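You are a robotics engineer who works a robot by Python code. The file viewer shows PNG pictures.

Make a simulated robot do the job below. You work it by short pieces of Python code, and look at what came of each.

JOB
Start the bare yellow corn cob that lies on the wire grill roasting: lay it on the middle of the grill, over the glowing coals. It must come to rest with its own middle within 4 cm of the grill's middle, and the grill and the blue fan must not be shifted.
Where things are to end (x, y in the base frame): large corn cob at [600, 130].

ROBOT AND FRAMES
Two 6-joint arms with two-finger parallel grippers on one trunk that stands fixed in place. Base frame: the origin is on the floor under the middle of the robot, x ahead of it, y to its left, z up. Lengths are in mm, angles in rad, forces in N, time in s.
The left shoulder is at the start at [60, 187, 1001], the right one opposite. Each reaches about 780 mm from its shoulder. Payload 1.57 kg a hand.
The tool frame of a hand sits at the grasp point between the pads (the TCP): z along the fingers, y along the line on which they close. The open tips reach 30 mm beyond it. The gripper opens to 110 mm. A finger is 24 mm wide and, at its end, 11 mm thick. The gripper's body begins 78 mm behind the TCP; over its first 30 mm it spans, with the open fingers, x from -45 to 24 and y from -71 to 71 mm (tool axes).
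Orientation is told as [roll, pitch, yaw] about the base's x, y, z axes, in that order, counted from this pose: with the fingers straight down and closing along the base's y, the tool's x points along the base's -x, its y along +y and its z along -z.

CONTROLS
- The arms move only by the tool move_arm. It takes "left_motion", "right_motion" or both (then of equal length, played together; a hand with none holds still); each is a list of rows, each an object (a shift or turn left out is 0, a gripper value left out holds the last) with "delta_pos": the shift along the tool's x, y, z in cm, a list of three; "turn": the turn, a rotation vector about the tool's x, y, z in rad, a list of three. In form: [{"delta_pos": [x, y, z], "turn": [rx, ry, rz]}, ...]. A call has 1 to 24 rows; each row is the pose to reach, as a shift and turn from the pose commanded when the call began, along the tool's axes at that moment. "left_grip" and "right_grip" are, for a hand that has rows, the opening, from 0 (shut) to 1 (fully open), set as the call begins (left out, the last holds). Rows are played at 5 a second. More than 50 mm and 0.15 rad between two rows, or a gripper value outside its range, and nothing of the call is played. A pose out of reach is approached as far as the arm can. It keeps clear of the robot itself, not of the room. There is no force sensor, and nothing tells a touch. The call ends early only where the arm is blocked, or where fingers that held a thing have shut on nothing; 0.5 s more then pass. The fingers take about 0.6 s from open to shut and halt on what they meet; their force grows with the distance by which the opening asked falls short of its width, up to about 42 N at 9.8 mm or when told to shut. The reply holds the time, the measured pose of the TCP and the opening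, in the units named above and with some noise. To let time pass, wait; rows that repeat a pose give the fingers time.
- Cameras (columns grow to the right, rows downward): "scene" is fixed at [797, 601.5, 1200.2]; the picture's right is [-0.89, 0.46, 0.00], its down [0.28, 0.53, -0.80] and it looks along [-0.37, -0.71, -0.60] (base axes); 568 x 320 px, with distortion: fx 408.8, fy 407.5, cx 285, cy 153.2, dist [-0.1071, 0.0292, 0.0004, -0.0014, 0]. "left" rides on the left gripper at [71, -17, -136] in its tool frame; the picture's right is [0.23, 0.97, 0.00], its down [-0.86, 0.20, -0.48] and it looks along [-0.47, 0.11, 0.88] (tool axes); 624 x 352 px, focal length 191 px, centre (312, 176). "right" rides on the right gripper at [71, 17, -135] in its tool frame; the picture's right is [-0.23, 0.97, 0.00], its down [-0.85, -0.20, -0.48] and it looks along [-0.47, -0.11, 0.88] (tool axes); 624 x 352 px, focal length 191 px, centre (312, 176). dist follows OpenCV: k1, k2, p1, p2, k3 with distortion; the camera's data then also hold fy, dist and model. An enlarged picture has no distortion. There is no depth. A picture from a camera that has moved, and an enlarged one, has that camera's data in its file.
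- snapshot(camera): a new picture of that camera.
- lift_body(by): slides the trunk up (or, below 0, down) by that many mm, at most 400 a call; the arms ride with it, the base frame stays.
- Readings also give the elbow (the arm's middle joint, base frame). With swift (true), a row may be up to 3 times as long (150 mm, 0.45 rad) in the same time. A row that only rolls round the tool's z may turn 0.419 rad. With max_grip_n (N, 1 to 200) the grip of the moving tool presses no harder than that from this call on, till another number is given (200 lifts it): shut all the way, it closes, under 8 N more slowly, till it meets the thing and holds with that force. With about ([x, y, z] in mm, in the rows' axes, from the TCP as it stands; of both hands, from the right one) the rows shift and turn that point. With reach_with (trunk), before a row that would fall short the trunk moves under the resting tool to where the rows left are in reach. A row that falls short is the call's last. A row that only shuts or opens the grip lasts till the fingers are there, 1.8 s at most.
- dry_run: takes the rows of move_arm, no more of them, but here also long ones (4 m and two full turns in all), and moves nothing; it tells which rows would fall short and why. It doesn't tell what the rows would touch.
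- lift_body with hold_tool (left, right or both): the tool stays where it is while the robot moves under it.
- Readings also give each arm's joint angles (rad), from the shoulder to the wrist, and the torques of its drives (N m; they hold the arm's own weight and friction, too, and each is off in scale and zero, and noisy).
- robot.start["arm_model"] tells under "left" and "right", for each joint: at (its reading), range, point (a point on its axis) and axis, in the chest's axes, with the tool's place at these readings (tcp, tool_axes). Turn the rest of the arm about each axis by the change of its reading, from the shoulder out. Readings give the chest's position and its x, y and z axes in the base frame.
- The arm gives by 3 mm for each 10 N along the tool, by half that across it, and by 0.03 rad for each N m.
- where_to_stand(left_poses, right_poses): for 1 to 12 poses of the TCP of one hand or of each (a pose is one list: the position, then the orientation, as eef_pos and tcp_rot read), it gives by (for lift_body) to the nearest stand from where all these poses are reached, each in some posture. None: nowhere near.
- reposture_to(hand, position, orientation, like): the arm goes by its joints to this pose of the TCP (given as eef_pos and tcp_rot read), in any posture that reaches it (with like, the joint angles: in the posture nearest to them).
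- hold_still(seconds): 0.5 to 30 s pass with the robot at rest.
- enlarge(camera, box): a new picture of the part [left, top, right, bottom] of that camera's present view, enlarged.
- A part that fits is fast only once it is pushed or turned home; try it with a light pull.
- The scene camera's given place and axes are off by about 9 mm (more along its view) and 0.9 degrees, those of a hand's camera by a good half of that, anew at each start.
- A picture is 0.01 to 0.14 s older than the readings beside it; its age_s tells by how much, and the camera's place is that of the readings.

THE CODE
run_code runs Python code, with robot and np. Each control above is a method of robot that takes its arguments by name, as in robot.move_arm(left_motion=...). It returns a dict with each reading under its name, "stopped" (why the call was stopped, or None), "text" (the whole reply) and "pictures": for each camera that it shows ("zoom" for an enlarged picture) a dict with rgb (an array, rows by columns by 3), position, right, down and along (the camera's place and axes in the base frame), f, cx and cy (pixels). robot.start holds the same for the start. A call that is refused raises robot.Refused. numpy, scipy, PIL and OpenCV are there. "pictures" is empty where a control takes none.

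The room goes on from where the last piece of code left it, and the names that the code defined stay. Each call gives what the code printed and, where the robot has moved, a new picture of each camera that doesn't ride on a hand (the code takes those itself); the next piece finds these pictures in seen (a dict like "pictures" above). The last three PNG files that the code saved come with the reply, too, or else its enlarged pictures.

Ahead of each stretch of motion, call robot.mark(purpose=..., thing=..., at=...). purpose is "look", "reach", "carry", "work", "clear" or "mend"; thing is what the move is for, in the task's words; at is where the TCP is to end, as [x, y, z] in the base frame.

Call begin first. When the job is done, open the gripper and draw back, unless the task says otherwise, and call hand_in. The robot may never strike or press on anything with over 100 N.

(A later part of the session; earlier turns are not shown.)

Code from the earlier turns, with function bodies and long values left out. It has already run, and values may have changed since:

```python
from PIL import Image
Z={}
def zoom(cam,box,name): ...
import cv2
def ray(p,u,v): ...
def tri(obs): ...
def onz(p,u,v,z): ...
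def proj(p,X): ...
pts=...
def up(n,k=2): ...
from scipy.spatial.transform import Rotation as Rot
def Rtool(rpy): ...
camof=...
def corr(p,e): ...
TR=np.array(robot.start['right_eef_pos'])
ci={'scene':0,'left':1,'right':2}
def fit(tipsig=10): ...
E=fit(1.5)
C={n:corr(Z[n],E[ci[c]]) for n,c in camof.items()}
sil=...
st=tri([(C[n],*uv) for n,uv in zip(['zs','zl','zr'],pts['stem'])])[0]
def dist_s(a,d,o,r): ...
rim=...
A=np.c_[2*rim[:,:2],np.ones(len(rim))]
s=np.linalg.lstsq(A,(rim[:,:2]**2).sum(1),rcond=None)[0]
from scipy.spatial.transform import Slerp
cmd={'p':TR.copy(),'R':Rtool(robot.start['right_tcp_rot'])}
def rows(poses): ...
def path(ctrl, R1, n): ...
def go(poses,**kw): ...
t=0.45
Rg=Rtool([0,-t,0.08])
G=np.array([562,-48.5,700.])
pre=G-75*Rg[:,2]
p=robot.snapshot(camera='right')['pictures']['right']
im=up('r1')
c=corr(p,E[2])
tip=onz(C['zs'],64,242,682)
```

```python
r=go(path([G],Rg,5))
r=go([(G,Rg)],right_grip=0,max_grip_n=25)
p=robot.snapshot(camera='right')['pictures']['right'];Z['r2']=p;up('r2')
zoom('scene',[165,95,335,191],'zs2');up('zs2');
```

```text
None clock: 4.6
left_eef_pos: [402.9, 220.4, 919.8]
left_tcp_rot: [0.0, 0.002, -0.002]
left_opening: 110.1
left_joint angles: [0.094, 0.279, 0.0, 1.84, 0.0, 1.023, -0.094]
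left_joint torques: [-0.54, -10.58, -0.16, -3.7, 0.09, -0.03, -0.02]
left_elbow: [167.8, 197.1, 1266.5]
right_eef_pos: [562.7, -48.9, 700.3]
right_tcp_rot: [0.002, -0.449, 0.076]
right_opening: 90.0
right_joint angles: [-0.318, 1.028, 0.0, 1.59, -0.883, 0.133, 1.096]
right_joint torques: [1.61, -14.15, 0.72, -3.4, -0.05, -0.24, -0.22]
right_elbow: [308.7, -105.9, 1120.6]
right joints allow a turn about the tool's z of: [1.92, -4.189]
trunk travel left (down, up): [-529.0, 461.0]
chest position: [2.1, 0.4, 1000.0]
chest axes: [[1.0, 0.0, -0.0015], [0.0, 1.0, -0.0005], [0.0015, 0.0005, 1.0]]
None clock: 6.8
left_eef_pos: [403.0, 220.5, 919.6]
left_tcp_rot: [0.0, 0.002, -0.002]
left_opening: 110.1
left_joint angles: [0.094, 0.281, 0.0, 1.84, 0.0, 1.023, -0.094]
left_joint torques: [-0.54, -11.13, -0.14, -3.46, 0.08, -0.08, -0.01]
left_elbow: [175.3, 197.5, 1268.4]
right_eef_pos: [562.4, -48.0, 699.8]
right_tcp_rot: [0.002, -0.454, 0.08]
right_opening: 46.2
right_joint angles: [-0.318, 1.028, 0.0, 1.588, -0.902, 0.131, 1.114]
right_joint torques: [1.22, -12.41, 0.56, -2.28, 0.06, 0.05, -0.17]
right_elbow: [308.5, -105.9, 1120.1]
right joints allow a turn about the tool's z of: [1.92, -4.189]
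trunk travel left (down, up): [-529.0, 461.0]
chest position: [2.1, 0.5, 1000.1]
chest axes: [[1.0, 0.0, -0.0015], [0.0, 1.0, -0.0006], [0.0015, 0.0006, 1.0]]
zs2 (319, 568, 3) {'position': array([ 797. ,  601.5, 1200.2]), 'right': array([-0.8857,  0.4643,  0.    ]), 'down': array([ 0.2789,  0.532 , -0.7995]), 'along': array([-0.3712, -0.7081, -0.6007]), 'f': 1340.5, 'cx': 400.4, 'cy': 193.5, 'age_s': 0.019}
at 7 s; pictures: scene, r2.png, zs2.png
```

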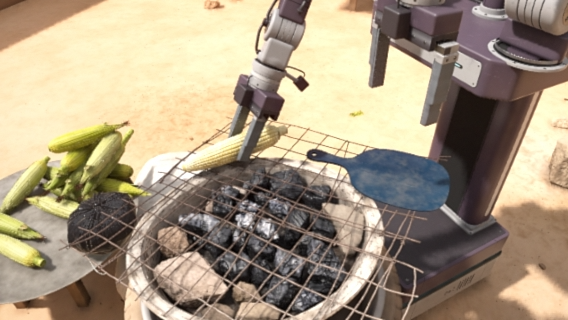

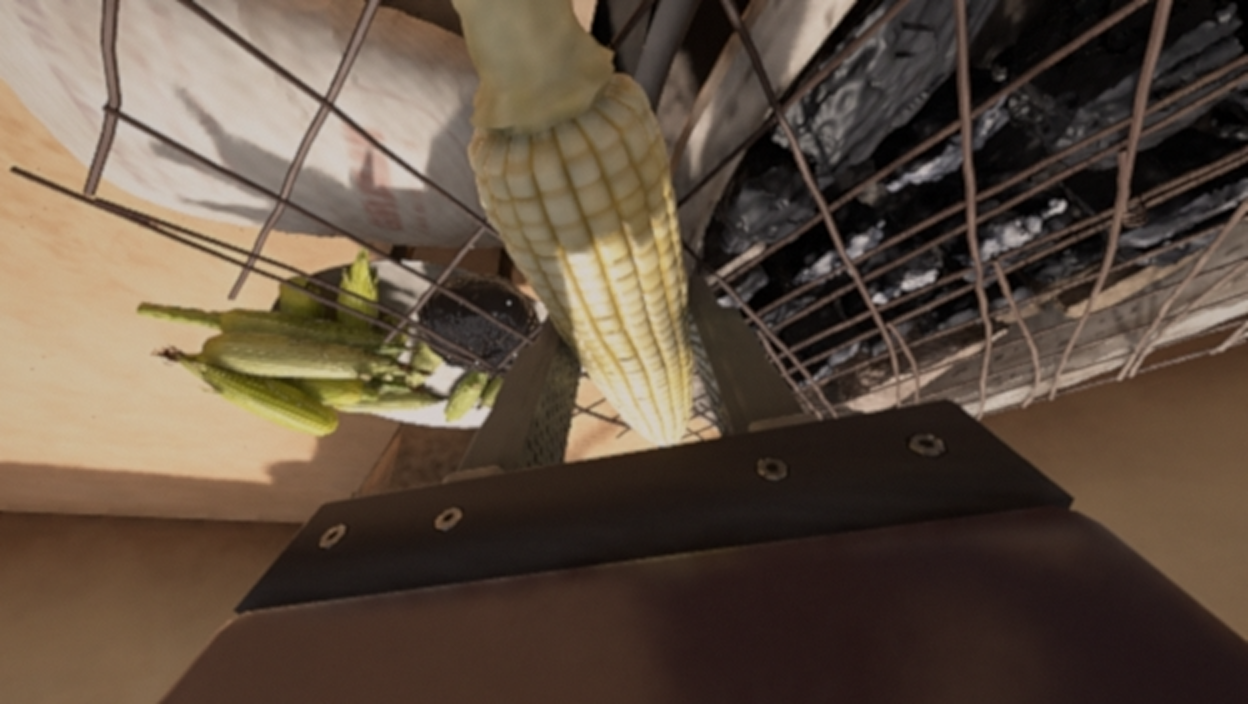

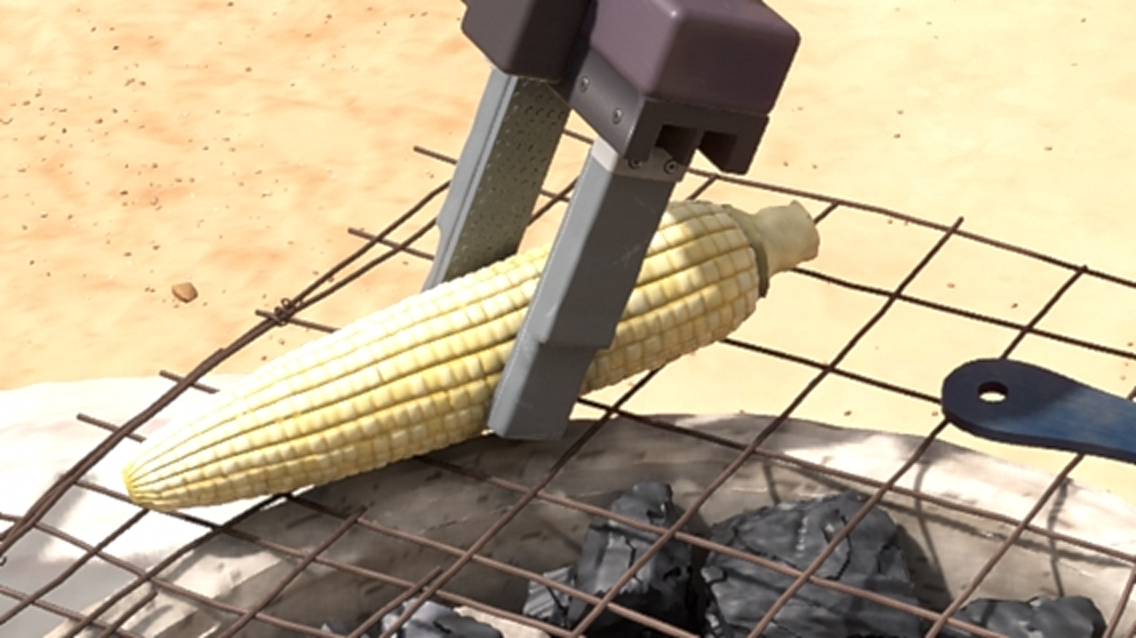

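```python
Rp=Rtool([0,-t,0.4]);Pl=np.array([590,126,700.5])
robot.mark(purpose='carry',thing='large corn cob',at=Pl.tolist())
ps=path([G+[0,0,70],Pl+[0,0,75],Pl+[0,0,14]],Rp,13)
sl=Slerp([0,1],Rot.from_matrix([Rg,Rp]))
ps=[(p_,sl(float(np.clip((p_[1]-G[1])/(Pl[1]-G[1]),0,1))).as_matrix()) for p_,_ in ps]
d=robot.dry_run(right_motion=rows(ps+[(Pl,Rp)]))['text'];print(d)
if 'every row' in d:
    r=go(ps)
    p=robot.snapshot(camera='right')['pictures']['right'];Z['r3']=p;up('r3')
    zoom('scene',[160,150,360,262],'zs3');up('zs3');
```

```text
every row is in reach
None clock: 10.0
left_eef_pos: [403.1, 220.2, 918.1]
left_tcp_rot: [-0.002, 0.002, -0.002]
left_opening: 110.1
left_joint angles: [0.094, 0.279, 0.0, 1.841, 0.0, 1.023, -0.094]
left_joint torques: [-0.33, -10.87, -0.06, -3.53, 0.09, -0.06, -0.02]
left_elbow: [167.8, 197.1, 1267.3]
right_eef_pos: [589.6, 125.5, 715.9]
right_tcp_rot: [-0.001, -0.447, 0.397]
right_opening: 46.0
right_joint angles: [-0.564, 1.283, 0.0, 0.887, -0.143, 0.534, 0.272]
right_joint torques: [1.17, -19.87, 0.55, -5.78, -0.23, -1.0, -0.14]
right_elbow: [299.3, -34.3, 1048.4]
right joints allow a turn about the tool's z of: [2.618, -3.316]
trunk travel left (down, up): [-529.0, 461.0]
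chest position: [2.1, 0.4, 1000.5]
chest axes: [[1.0, 0.0, -0.0021], [0.0, 1.0, -0.0011], [0.0021, 0.0011, 1.0]]
zs3 (319, 568, 3) {'position': array([ 797. ,  601.5, 1200.2]), 'right': array([-0.8857,  0.4643,  0.    ]), 'down': array([ 0.2789,  0.532 , -0.7995]), 'along': array([-0.3712, -0.7081, -0.6007]), 'f': 1142.9, 'cx': 355.2, 'cy': 9.0, 'age_s': 0.034}
at 10 s; pictures: scene, r3.png, zs3.png
```

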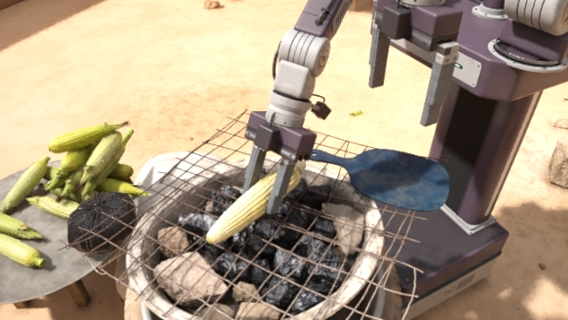

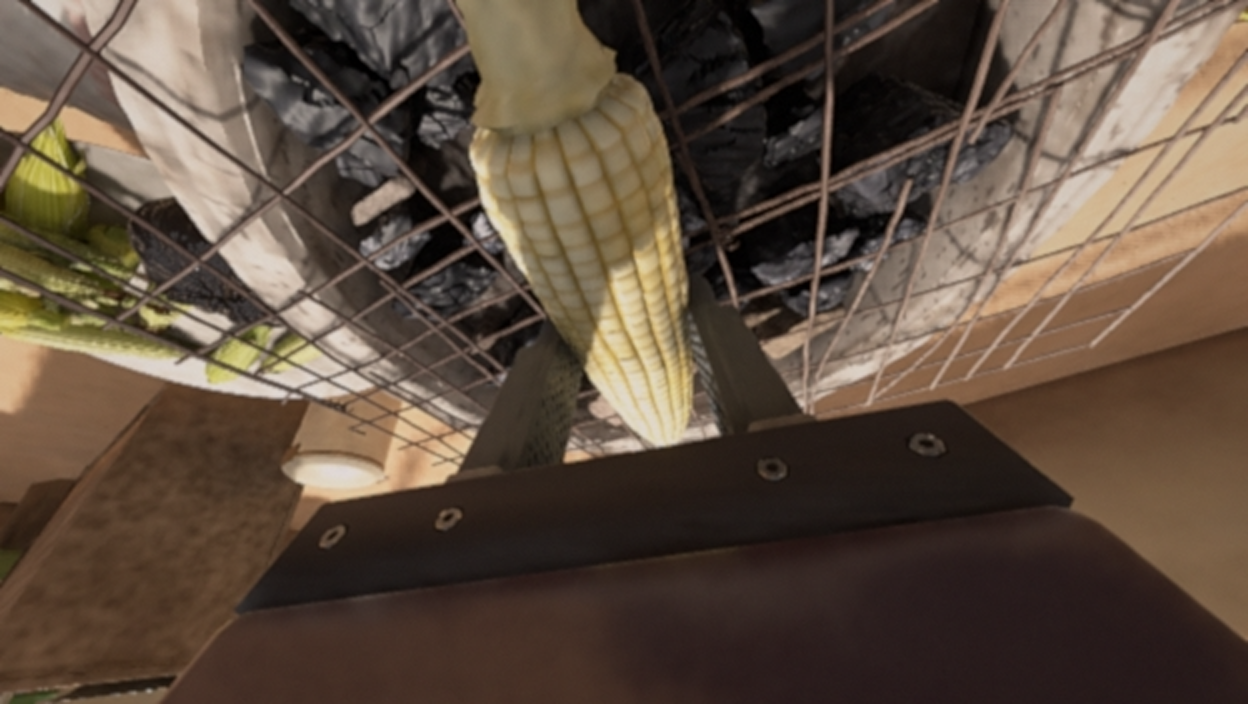

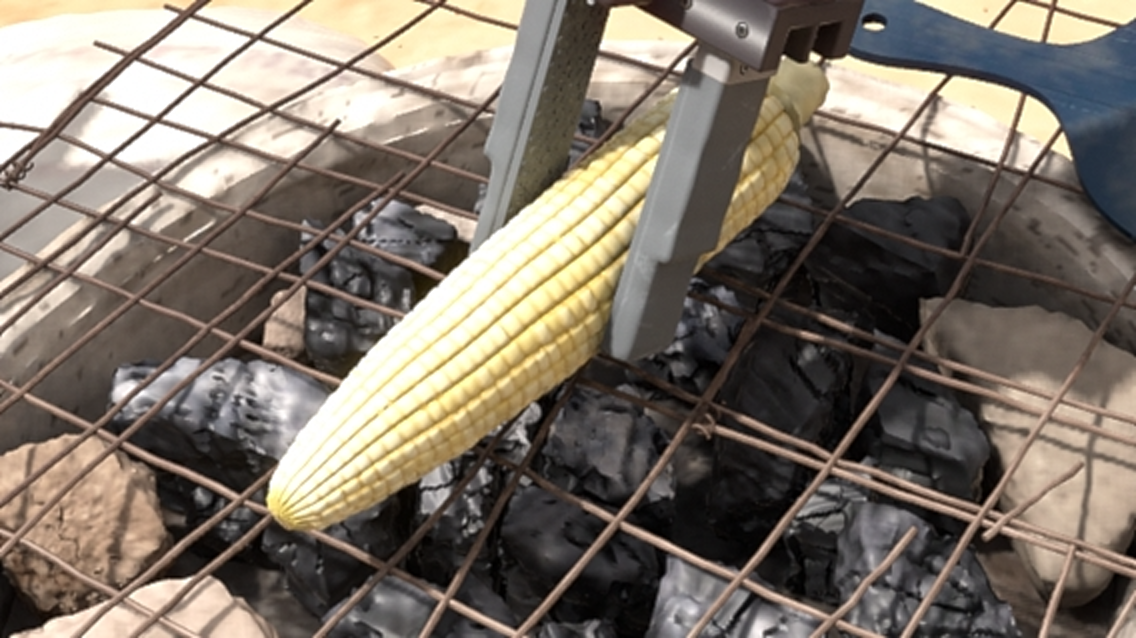

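```python
cs,cr=corr(Z['zs3'],E[0]),corr(Z['r3'],E[2])
print(tri([(cs,353,211),(cr,363.5,120),(C['zlf'],155,247.5)]))
print(tri([(cs,456,265),(cr,454,91),(C['zlf'],264.5,225)]))
print('tip',onz(cs,138,253,698))
```

```text
(array([573.3, 171.8, 660.9]), [0.6, 1.1, 1.3])
(array([538. , 238.9, 660.7]), [1.0, 0.9, 0.9])
tip [711.6 174.8 698. ]
at 10 s; pictures: none, as the robot has not moved
```

```python
Pl=np.array([590,126,698.8])
robot.mark(purpose='carry',thing='large corn cob',at=Pl.tolist())
r=go(path([Pl],Rp,3))
Up=Pl+np.array([-60,-60,135])
robot.mark(purpose='clear',thing='large corn cob',at=Up.tolist())
r=go([(Pl,Rp)],right_grip=0.75)
p=robot.snapshot(camera='right')['pictures']['right'];Z['r4']=p;up('r4')
zoom('scene',[160,150,360,262],'zs4');up('zs4');
```

```text
None clock: 11.1
left_eef_pos: [402.8, 220.1, 918.1]
left_tcp_rot: [0.0, 0.002, -0.002]
left_opening: 110.1
left_joint angles: [0.094, 0.281, 0.0, 1.84, 0.0, 1.023, -0.094]
left_joint torques: [-0.44, -10.45, -0.23, -3.65, 0.08, -0.03, 0.0]
left_elbow: [170.9, 197.6, 1265.5]
right_eef_pos: [588.6, 126.7, 701.3]
right_tcp_rot: [0.0, -0.459, 0.4]
right_opening: 46.0
right_joint angles: [-0.564, 1.312, 0.0, 0.888, -0.155, 0.49, 0.286]
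right_joint torques: [1.41, -15.29, 0.56, -3.69, 0.02, 0.22, -0.2]
right_elbow: [301.6, -37.8, 1042.7]
right joints allow a turn about the tool's z of: [2.618, -3.316]
trunk travel left (down, up): [-529.0, 461.0]
chest position: [1.8, 2.1, 1000.6]
chest axes: [[1.0, 0.0, -0.0014], [0.0, 1.0, -0.001], [0.0014, 0.001, 1.0]]
None clock: 11.7
left_eef_pos: [403.2, 221.4, 919.4]
left_tcp_rot: [0.0, 0.002, -0.002]
left_opening: 110.1
left_joint angles: [0.094, 0.283, 0.0, 1.836, 0.0, 1.023, -0.094]
left_joint torques: [-0.36, -11.82, -0.14, -3.33, 0.08, -0.1, -0.02]
left_elbow: [170.9, 197.6, 1265.5]
right_eef_pos: [589.8, 127.2, 699.0]
right_tcp_rot: [-0.009, -0.449, 0.402]
right_opening: 81.8
right_joint angles: [-0.565, 1.328, 0.0, 0.857, -0.159, 0.515, 0.286]
right_joint torques: [1.13, -17.25, 0.54, -4.65, -0.12, -0.51, -0.19]
right_elbow: [299.0, -35.5, 1038.0]
right joints allow a turn about the tool's z of: [2.618, -3.316]
trunk travel left (down, up): [-529.0, 461.0]
chest position: [2.2, 2.1, 1000.5]
chest axes: [[1.0, -0.0001, -0.0018], [0.0, 1.0, -0.001], [0.0018, 0.001, 1.0]]
zs4 (319, 568, 3) {'position': array([ 797. ,  601.5, 1200.2]), 'right': array([-0.8857,  0.4643,  0.    ]), 'down': array([ 0.2789,  0.532 , -0.7995]), 'along': array([-0.3712, -0.7081, -0.6007]), 'f': 1142.9, 'cx': 355.2, 'cy': 9.0, 'age_s': 0.017}
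at 12 s; pictures: scene, r4.png, zs4.png
```

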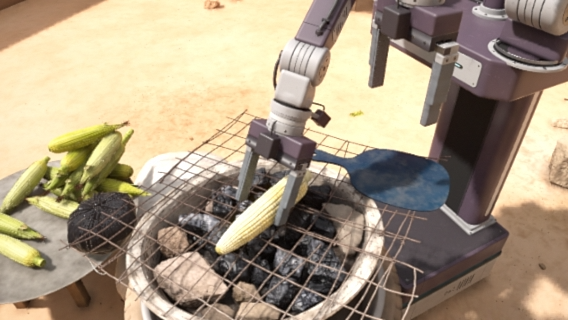

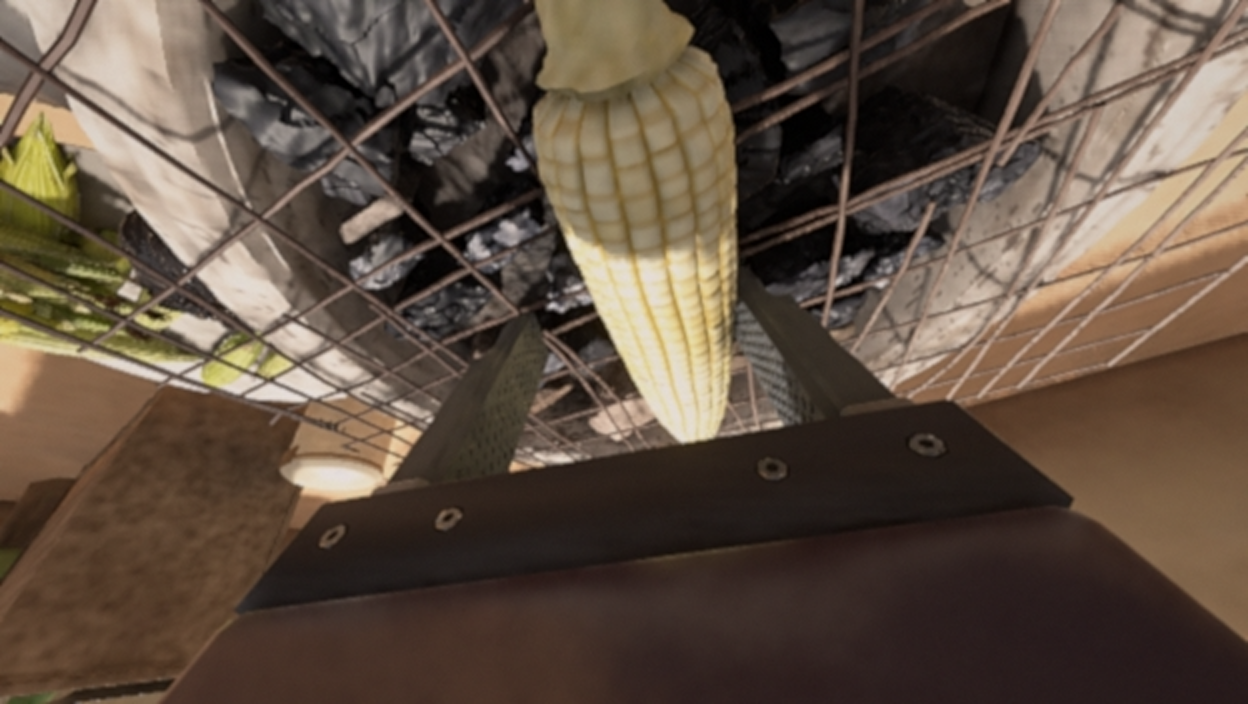

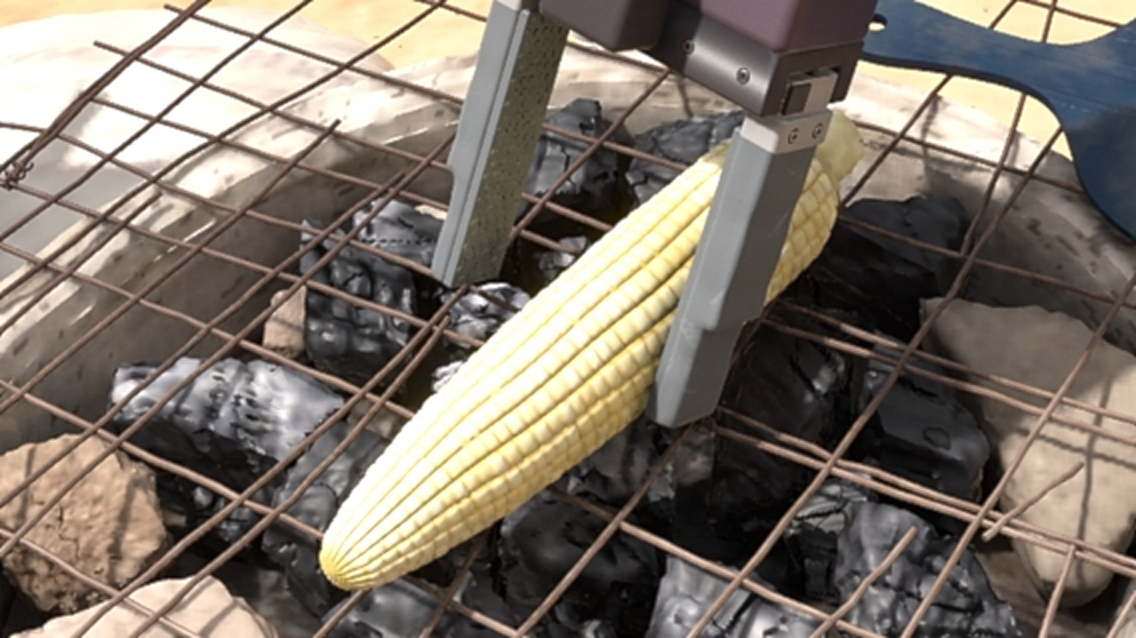

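```python
r=robot.snapshot(camera='right');print(r['clock'],r['right_eef_pos'],r['right_opening']);Z['r5']=r['pictures']['right'];up('r5')
zoom('right',[250,110,430,225],'zr5');up('zr5')
zoom('scene',[160,150,360,262],'zs5');up('zs5');
```

```text
Traceback (most recent call last):
  File "code14", line 2, in <module>
    r=robot.snapshot(camera='right');print(r['clock'],r['right_eef_pos'],r['right_opening']);Z['r5']=r['pictures']['right'];up('r5')
                                           ~^^^^^^^^^
KeyError: 'clock'
at 12 s; pictures: none, as the robot has not moved
```

```python
r=robot.snapshot(camera='right');Z['r5']=r['pictures']['right'];up('r5')
zoom('right',[250,110,430,225],'zr5');up('zr5')
zoom('scene',[160,150,360,262],'zs5');up('zs5');
```

```text
zr5 (352, 624, 3) {'position': array([470.1,  94. , 789. ]), 'right': array([-0.1891,  0.9776,  0.092 ]), 'down': array([0.5933, 0.0391, 0.804 ]), 'along': array([ 0.7825,  0.2066, -0.5873]), 'f': 583.6, 'cx': 226.3, 'cy': 202.0, 'age_s': 0.038}
zs5 (319, 568, 3) {'position': array([ 797. ,  601.5, 1200.2]), 'right': array([-0.8857,  0.4643,  0.    ]), 'down': array([ 0.2789,  0.532 , -0.7995]), 'along': array([-0.3712, -0.7081, -0.6007]), 'f': 1142.9, 'cx': 355.2, 'cy': 9.0, 'age_s': 0.017}
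at 12 s; pictures: r5.png, zr5.png, zs5.png
```

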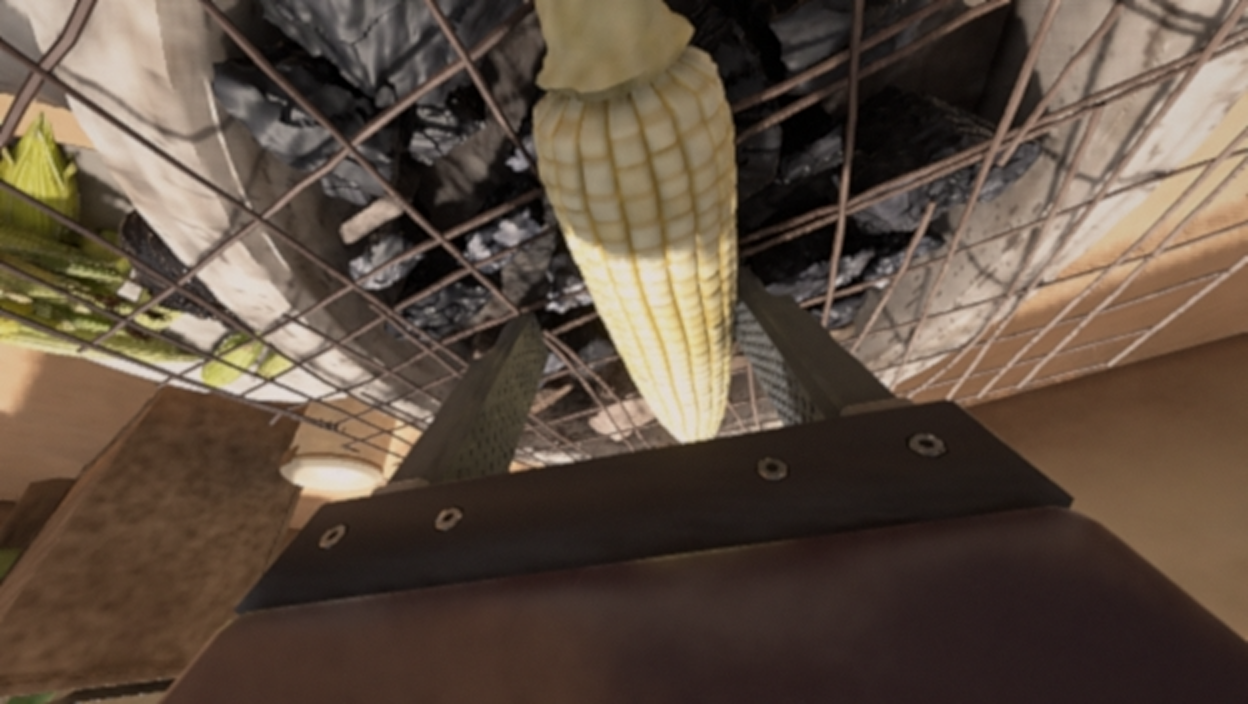

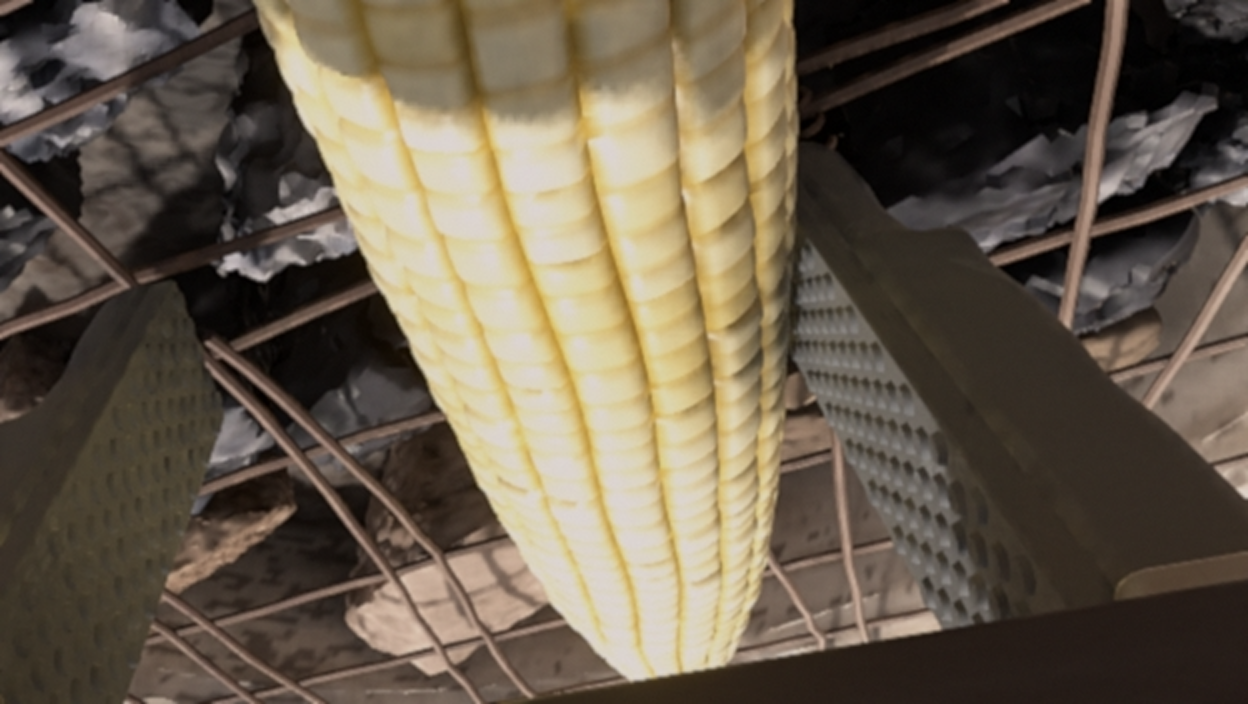

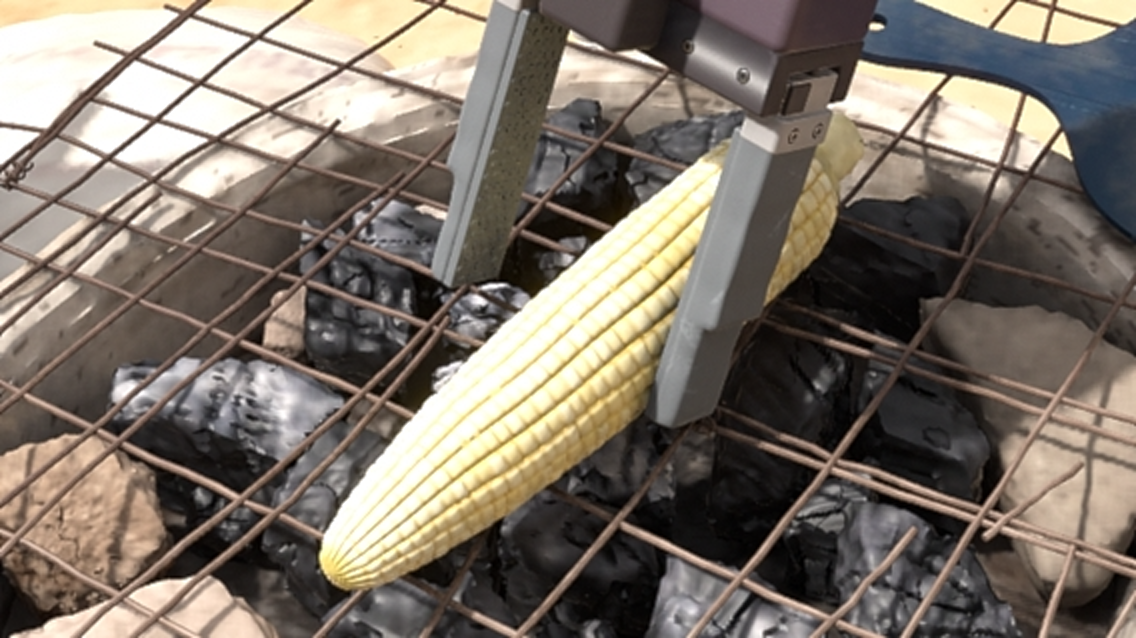

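```python
def edges(n,rowsv):
    a=Z[n]['rgb'].astype(float);m=((a[...,1]-a[...,2])>18)&(a[...,1]>95)|(a.min(2)>215);out=[]
    for v in rowsv:
        u0={'r3':305,'r5':325}[n];l=u0;r_=u0
        while m[v,l-1] or m[v,l-2]:l-=1
        while m[v,r_+1] or m[v,r_+2]:r_+=1
        out.append((v,l-.5,r_+.5))
    return out
for n,T,rp in (('r3',[589.6,125.5,715.9],[-0.001,-0.447,0.397]),('r5',[589.8,127.2,699.0],[-0.009,-0.449,0.402])):
    c=corr(Z[n],E[2]);Rt=Rtool(rp)
    for v,l,r_ in edges(n,[85,100,115,130,145,160]):
        o,d1=ray(c,l,v);_,d2=ray(c,r_,v);d=d1+d2;X=o+d*(T[2]-14.5-o[2])/d[2]
        print(n,v,l,r_,(Rt.T@(X-T)).round(1),X.round(1))
c=corr(Z['zs5'],E[0]);a,b=onz(c,166,284,682),onz(c,424,66,688);print(a,b,(a+b)/2)
```

```text
r3 85 303.5 317.5 [ 62.5  10.6 -13.9] [528.  111.2 701.4]
r3 100 290.5 306.5 [ 56.3   2.2 -10.9] [537.5 106.1 701.4]
r3 115 296.5 308.5 [47.1  2.  -6.5] [547.1 109.9 701.4]
r3 130 302.5 341.5 [33.7 11.6 -0.1] [557.1 124.4 701.4]
r3 145 291.5 343.5 [22.2  6.2  5.4] [570.9 124.4 701.4]
r3 160 297.5 339.5 [ 7.3  4.  12.6] [587.  128.7 701.4]
r5 85 268.5 341.5 [ 63.7   5.7 -14.6] [528.9 107.7 684.5]
r5 100 274.5 327.5 [ 56.5   1.5 -11.2] [537.8 106.9 684.5]
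r5 115 314.5 329.5 [44.7 11.3 -5.5] [546.1 121.  684.5]
r5 130 286.5 367.5 [33.4 12.3 -0.1] [557.3 126.7 684.5]
r5 145 316.5 325.5 [21.9  6.5  5.5] [571.3 126.3 684.5]
r5 160 320.5 365.5 [ 2.2 20.6 14.9] [586.  147.8 684.5]
[702.  189.7 682. ] [480.9  97.3 688. ] [591.45 143.5  685.  ]
at 12 s; pictures: none, as the robot has not moved
```

```python
r=go([(Pl,Rp)],right_grip=1.0)
Z['r6']=robot.snapshot(camera='right')['pictures']['right'];up('r6')
zoom('scene',[160,150,360,262],'zs6');up('zs6');
```

```text
None clock: 12.4
left_eef_pos: [402.9, 221.4, 919.6]
left_tcp_rot: [0.0, 0.002, -0.002]
left_opening: 110.1
left_joint angles: [0.094, 0.281, 0.0, 1.838, 0.0, 1.023, -0.094]
left_joint torques: [-0.53, -10.99, -0.14, -3.46, 0.07, -0.08, 0.0]
left_elbow: [170.9, 197.6, 1265.5]
right_eef_pos: [591.0, 126.6, 698.9]
right_tcp_rot: [-0.001, -0.455, 0.4]
right_opening: 110.0
right_joint angles: [-0.565, 1.321, 0.0, 0.878, -0.157, 0.496, 0.286]
right_joint torques: [1.05, -17.28, 0.68, -4.78, -0.1, -0.45, -0.19]
right_elbow: [298.0, -36.3, 1039.7]
right joints allow a turn about the tool's z of: [2.618, -3.316]
trunk travel left (down, up): [-529.0, 461.0]
chest position: [2.0, 2.1, 1000.5]
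chest axes: [[1.0, 0.0, -0.0016], [0.0, 1.0, -0.001], [0.0016, 0.001, 1.0]]
zs6 (319, 568, 3) {'position': array([ 797. ,  601.5, 1200.2]), 'right': array([-0.8857,  0.4643,  0.    ]), 'down': array([ 0.2789,  0.532 , -0.7995]), 'along': array([-0.3712, -0.7081, -0.6007]), 'f': 1142.9, 'cx': 355.2, 'cy': 9.0, 'age_s': 0.017}
at 13 s; pictures: scene, r6.png, zs6.png
```

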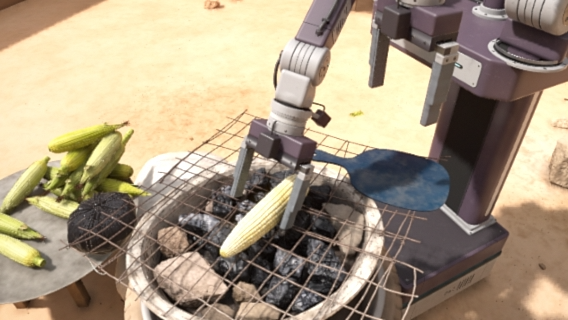

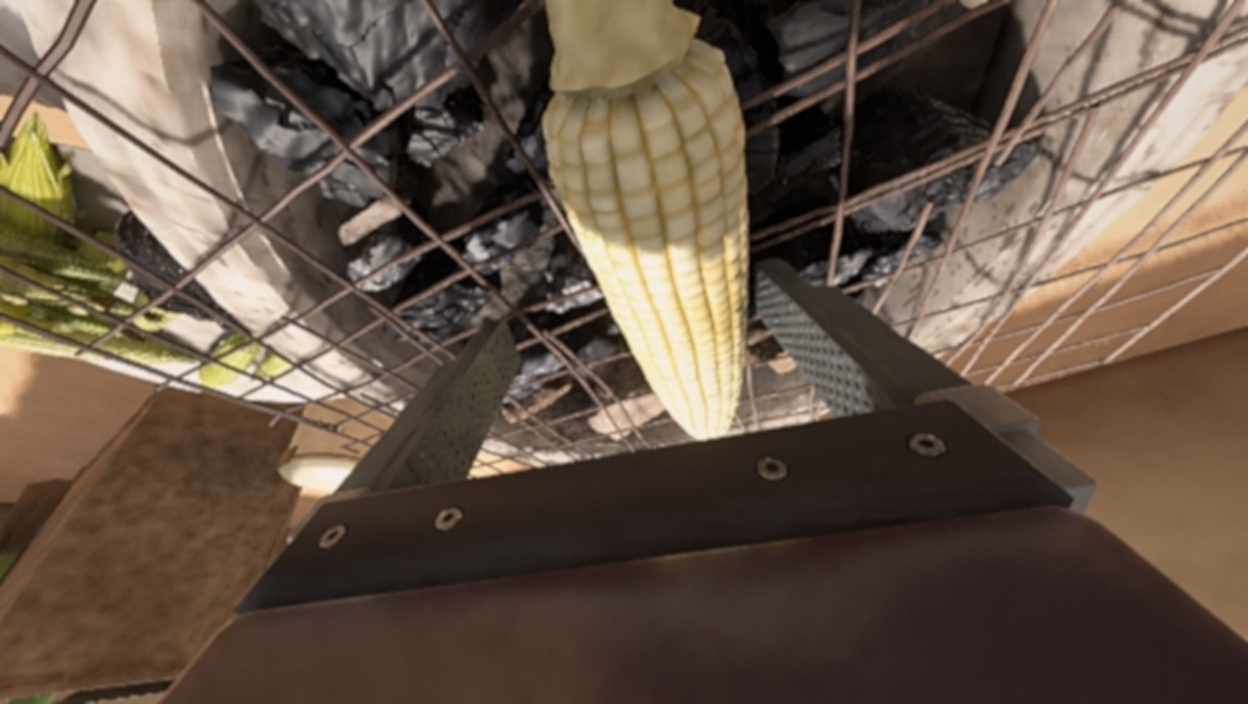

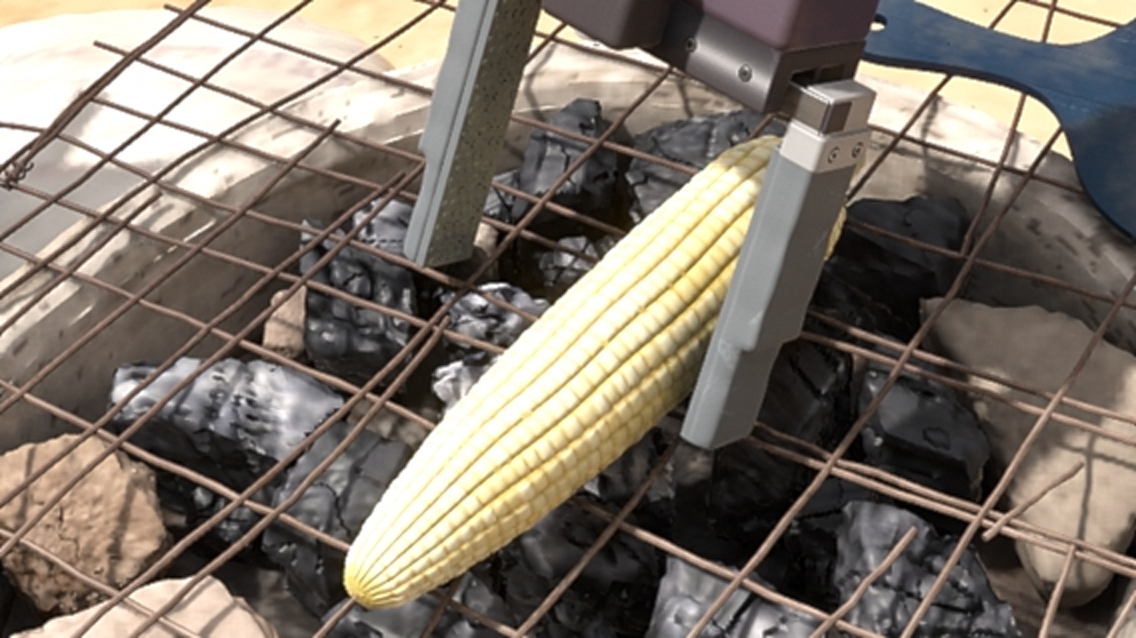

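```python
Z['r7']=robot.snapshot(camera='right')['pictures']['right'];up('r7')
zoom('left',[170,110,350,225],'zl7');up('zl7')
zoom('scene',[160,150,360,262],'zs7');up('zs7');
```

```text
zl7 (352, 624, 3) {'position': array([ 332.1,  205.4, 1053.7]), 'right': array([-0.2274,  0.9737, -0.001 ]), 'down': array([0.8558, 0.2004, 0.4768]), 'along': array([ 0.4646,  0.1076, -0.879 ]), 'f': 583.6, 'cx': 471.2, 'cy': 202.0, 'age_s': 0.037}
zs7 (319, 568, 3) {'position': array([ 797. ,  601.5, 1200.2]), 'right': array([-0.8857,  0.4643,  0.    ]), 'down': array([ 0.2789,  0.532 , -0.7995]), 'along': array([-0.3712, -0.7081, -0.6007]), 'f': 1142.9, 'cx': 355.2, 'cy': 9.0, 'age_s': 0.017}
at 13 s; pictures: r7.png, zl7.png, zs7.png
```

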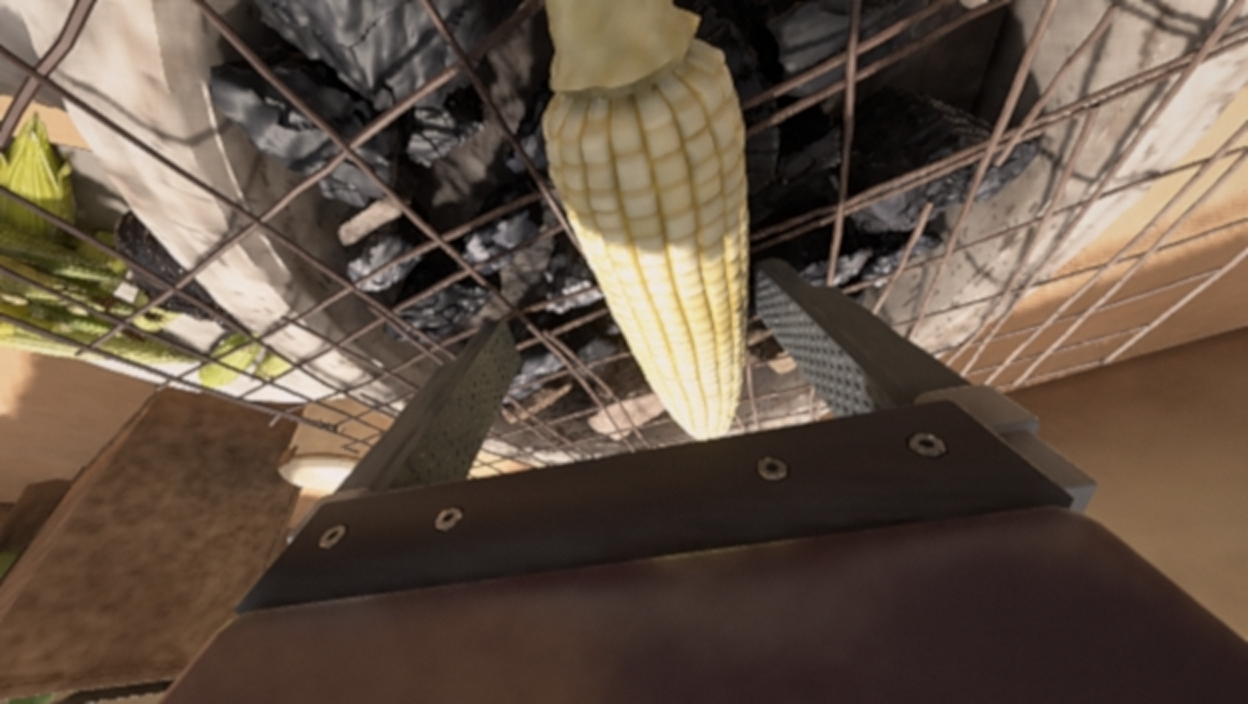

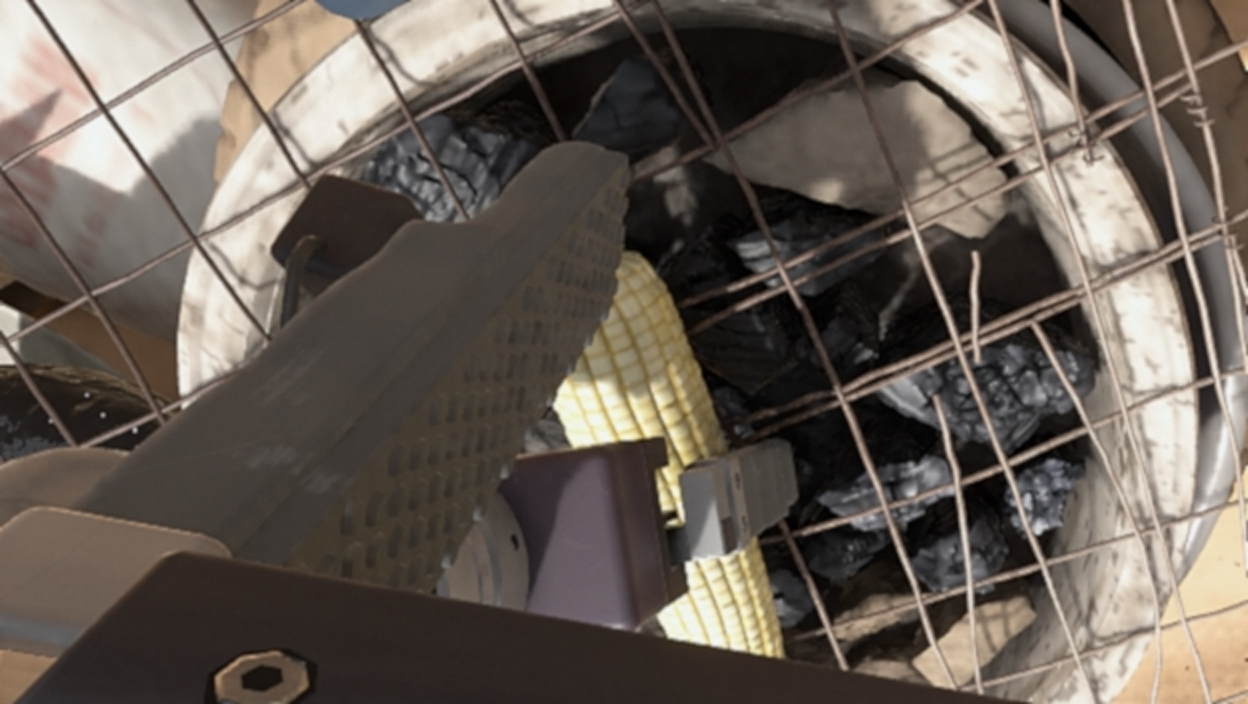

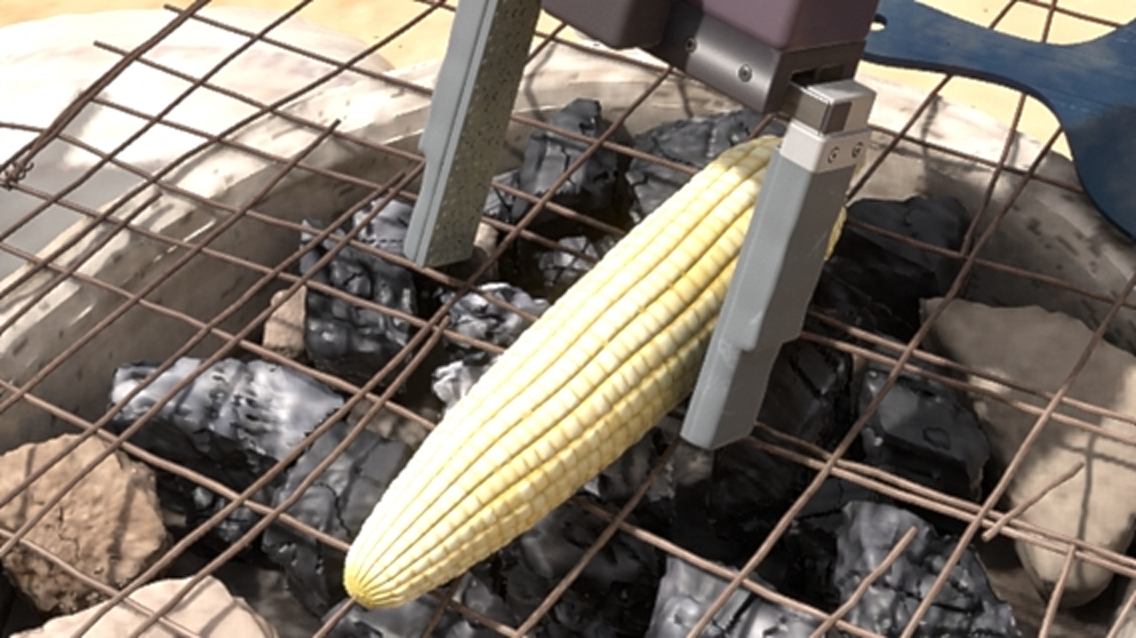

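```python
r=robot.hold_still(seconds=1.5);print(r['clock'])
Z['r8']=robot.snapshot(camera='right')['pictures']['right'];up('r8')
zoom('scene',[160,150,360,262],'zs8');up('zs8');
```

```text
14.0
zs8 (319, 568, 3) {'position': array([ 797. ,  601.5, 1200.2]), 'right': array([-0.8857,  0.4643,  0.    ]), 'down': array([ 0.2789,  0.532 , -0.7995]), 'along': array([-0.3712, -0.7081, -0.6007]), 'f': 1142.9, 'cx': 355.2, 'cy': 9.0, 'age_s': 0.016}
at 14 s; pictures: scene, r8.png, zs8.png
```

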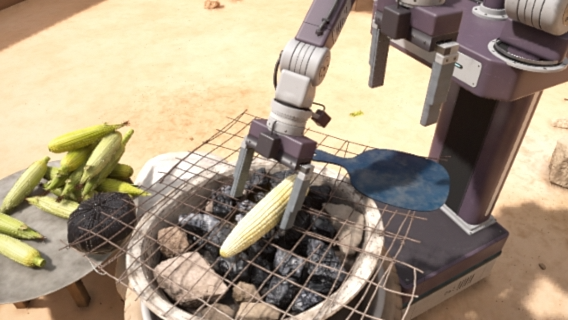

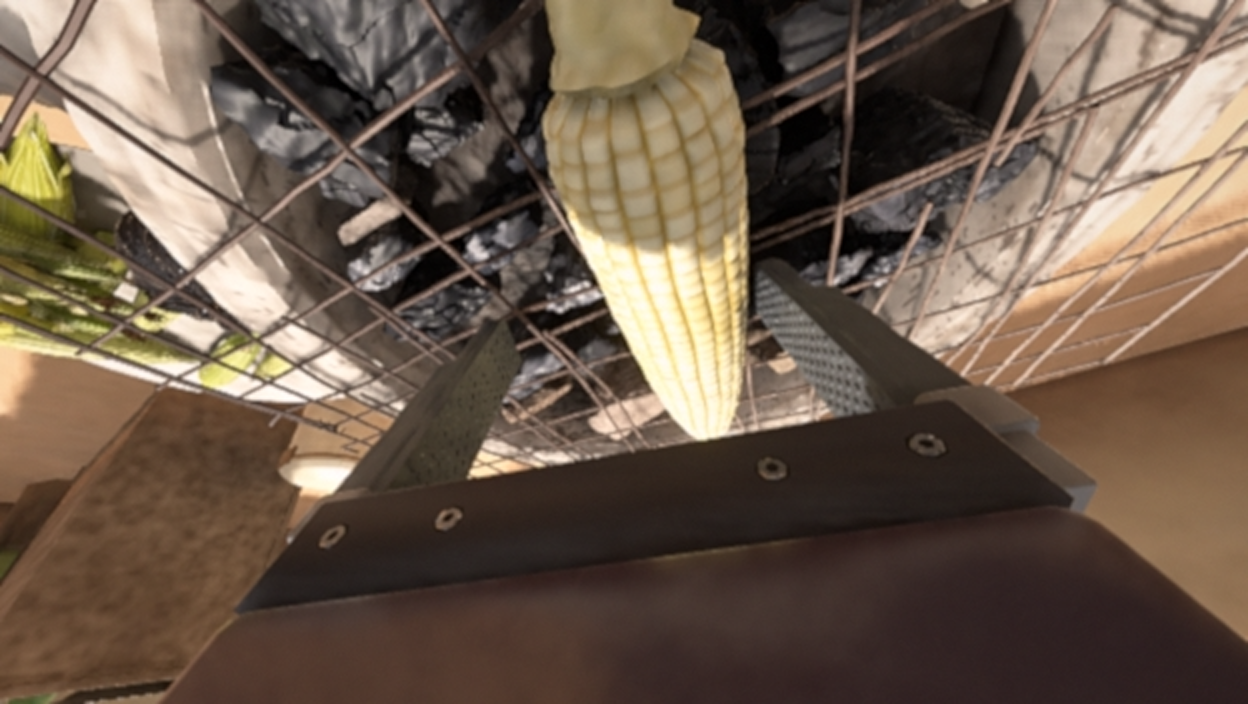

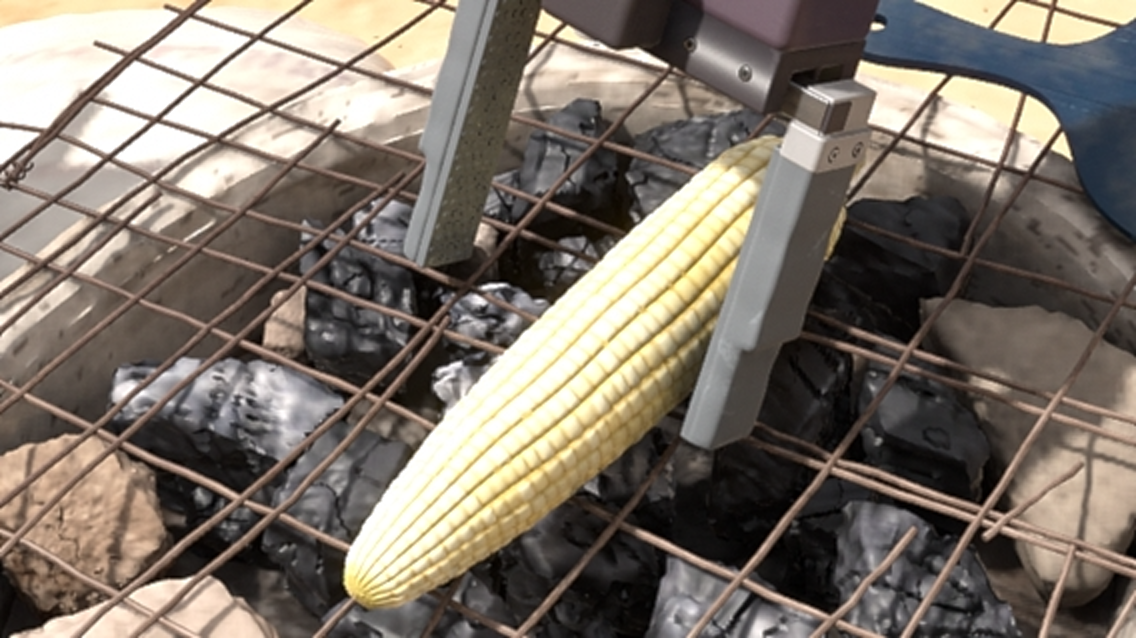

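```python
Up=np.array([500,20,850.])
robot.mark(purpose='clear',thing='large corn cob',at=Up.tolist())
ps=path([Pl+[-15,-12,110],Up],Rp,9)
d=robot.dry_run(right_motion=rows(ps))['text'];print(d,[ (Rp.T@(p_-Pl))[1].round(0) for p_,_ in ps],[p_[2].round(0) for p_,_ in ps])
if 'every row' in d:
    r=go(ps)
    Z['r9']=robot.snapshot(camera='right')['pictures']['right'];up('r9')
    zoom('scene',[160,150,360,262],'zs9');up('zs9')
    zoom('scene',[50,95,460,320],'zg9')
    Image.fromarray(cv2.resize((Z['zg9']['rgb']//2+Z['zg']['rgb']//2),None,fx=2,fy=2,interpolation=cv2.INTER_CUBIC)).save('blend.png')
```

```text
every row is in reach [np.float64(-1.0), np.float64(-3.0), np.float64(-7.0), np.float64(-14.0), np.float64(-23.0), np.float64(-34.0), np.float64(-46.0), np.float64(-56.0), np.float64(-63.0)] [np.float64(712.0), np.float64(732.0), np.float64(756.0), np.float64(780.0), np.float64(802.0), np.float64(821.0), np.float64(835.0), np.float64(845.0), np.float64(850.0)]
None clock: 16.3
left_eef_pos: [403.2, 221.1, 919.6]
left_tcp_rot: [0.0, 0.002, -0.002]
left_opening: 110.1
left_joint angles: [0.094, 0.284, 0.0, 1.834, 0.0, 1.025, -0.094]
left_joint torques: [-0.52, -11.64, -0.15, -3.32, 0.05, -0.13, 0.0]
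left_elbow: [171.9, 197.3, 1263.9]
right_eef_pos: [499.2, 21.5, 849.7]
right_tcp_rot: [0.003, -0.45, 0.399]
right_opening: 110.0
right_joint angles: [-0.454, 0.557, 0.0, 1.812, -0.07, 0.323, 0.113]
right_joint torques: [1.04, -11.83, 0.82, -4.27, -0.17, -0.5, -0.12]
right_elbow: [220.8, -109.3, 1229.9]
right joints allow a turn about the tool's z of: [2.793, -3.142]
trunk travel left (down, up): [-529.0, 461.0]
chest position: [1.7, 1.7, 1000.5]
chest axes: [[1.0, 0.0, -0.0013], [0.0, 1.0, -0.0007], [0.0013, 0.0007, 1.0]]
zs9 (319, 568, 3) {'position': array([ 797. ,  601.5, 1200.2]), 'right': array([-0.8857,  0.4643,  0.    ]), 'down': array([ 0.2789,  0.532 , -0.7995]), 'along': array([-0.3712, -0.7081, -0.6007]), 'f': 1142.9, 'cx': 355.2, 'cy': 9.0, 'age_s': 0.015}
zg9 (319, 568, 3) {'position': array([ 797. ,  601.5, 1200.2]), 'right': array([-0.8857,  0.4643,  0.    ]), 'down': array([ 0.2789,  0.532 , -0.7995]), 'along': array([-0.3712, -0.7081, -0.6007]), 'f': 541.9, 'cx': 326.6, 'cy': 83.1, 'age_s': 0.015}
at 16 s; pictures: scene, zs9.png, zg9.png, blend.png
```

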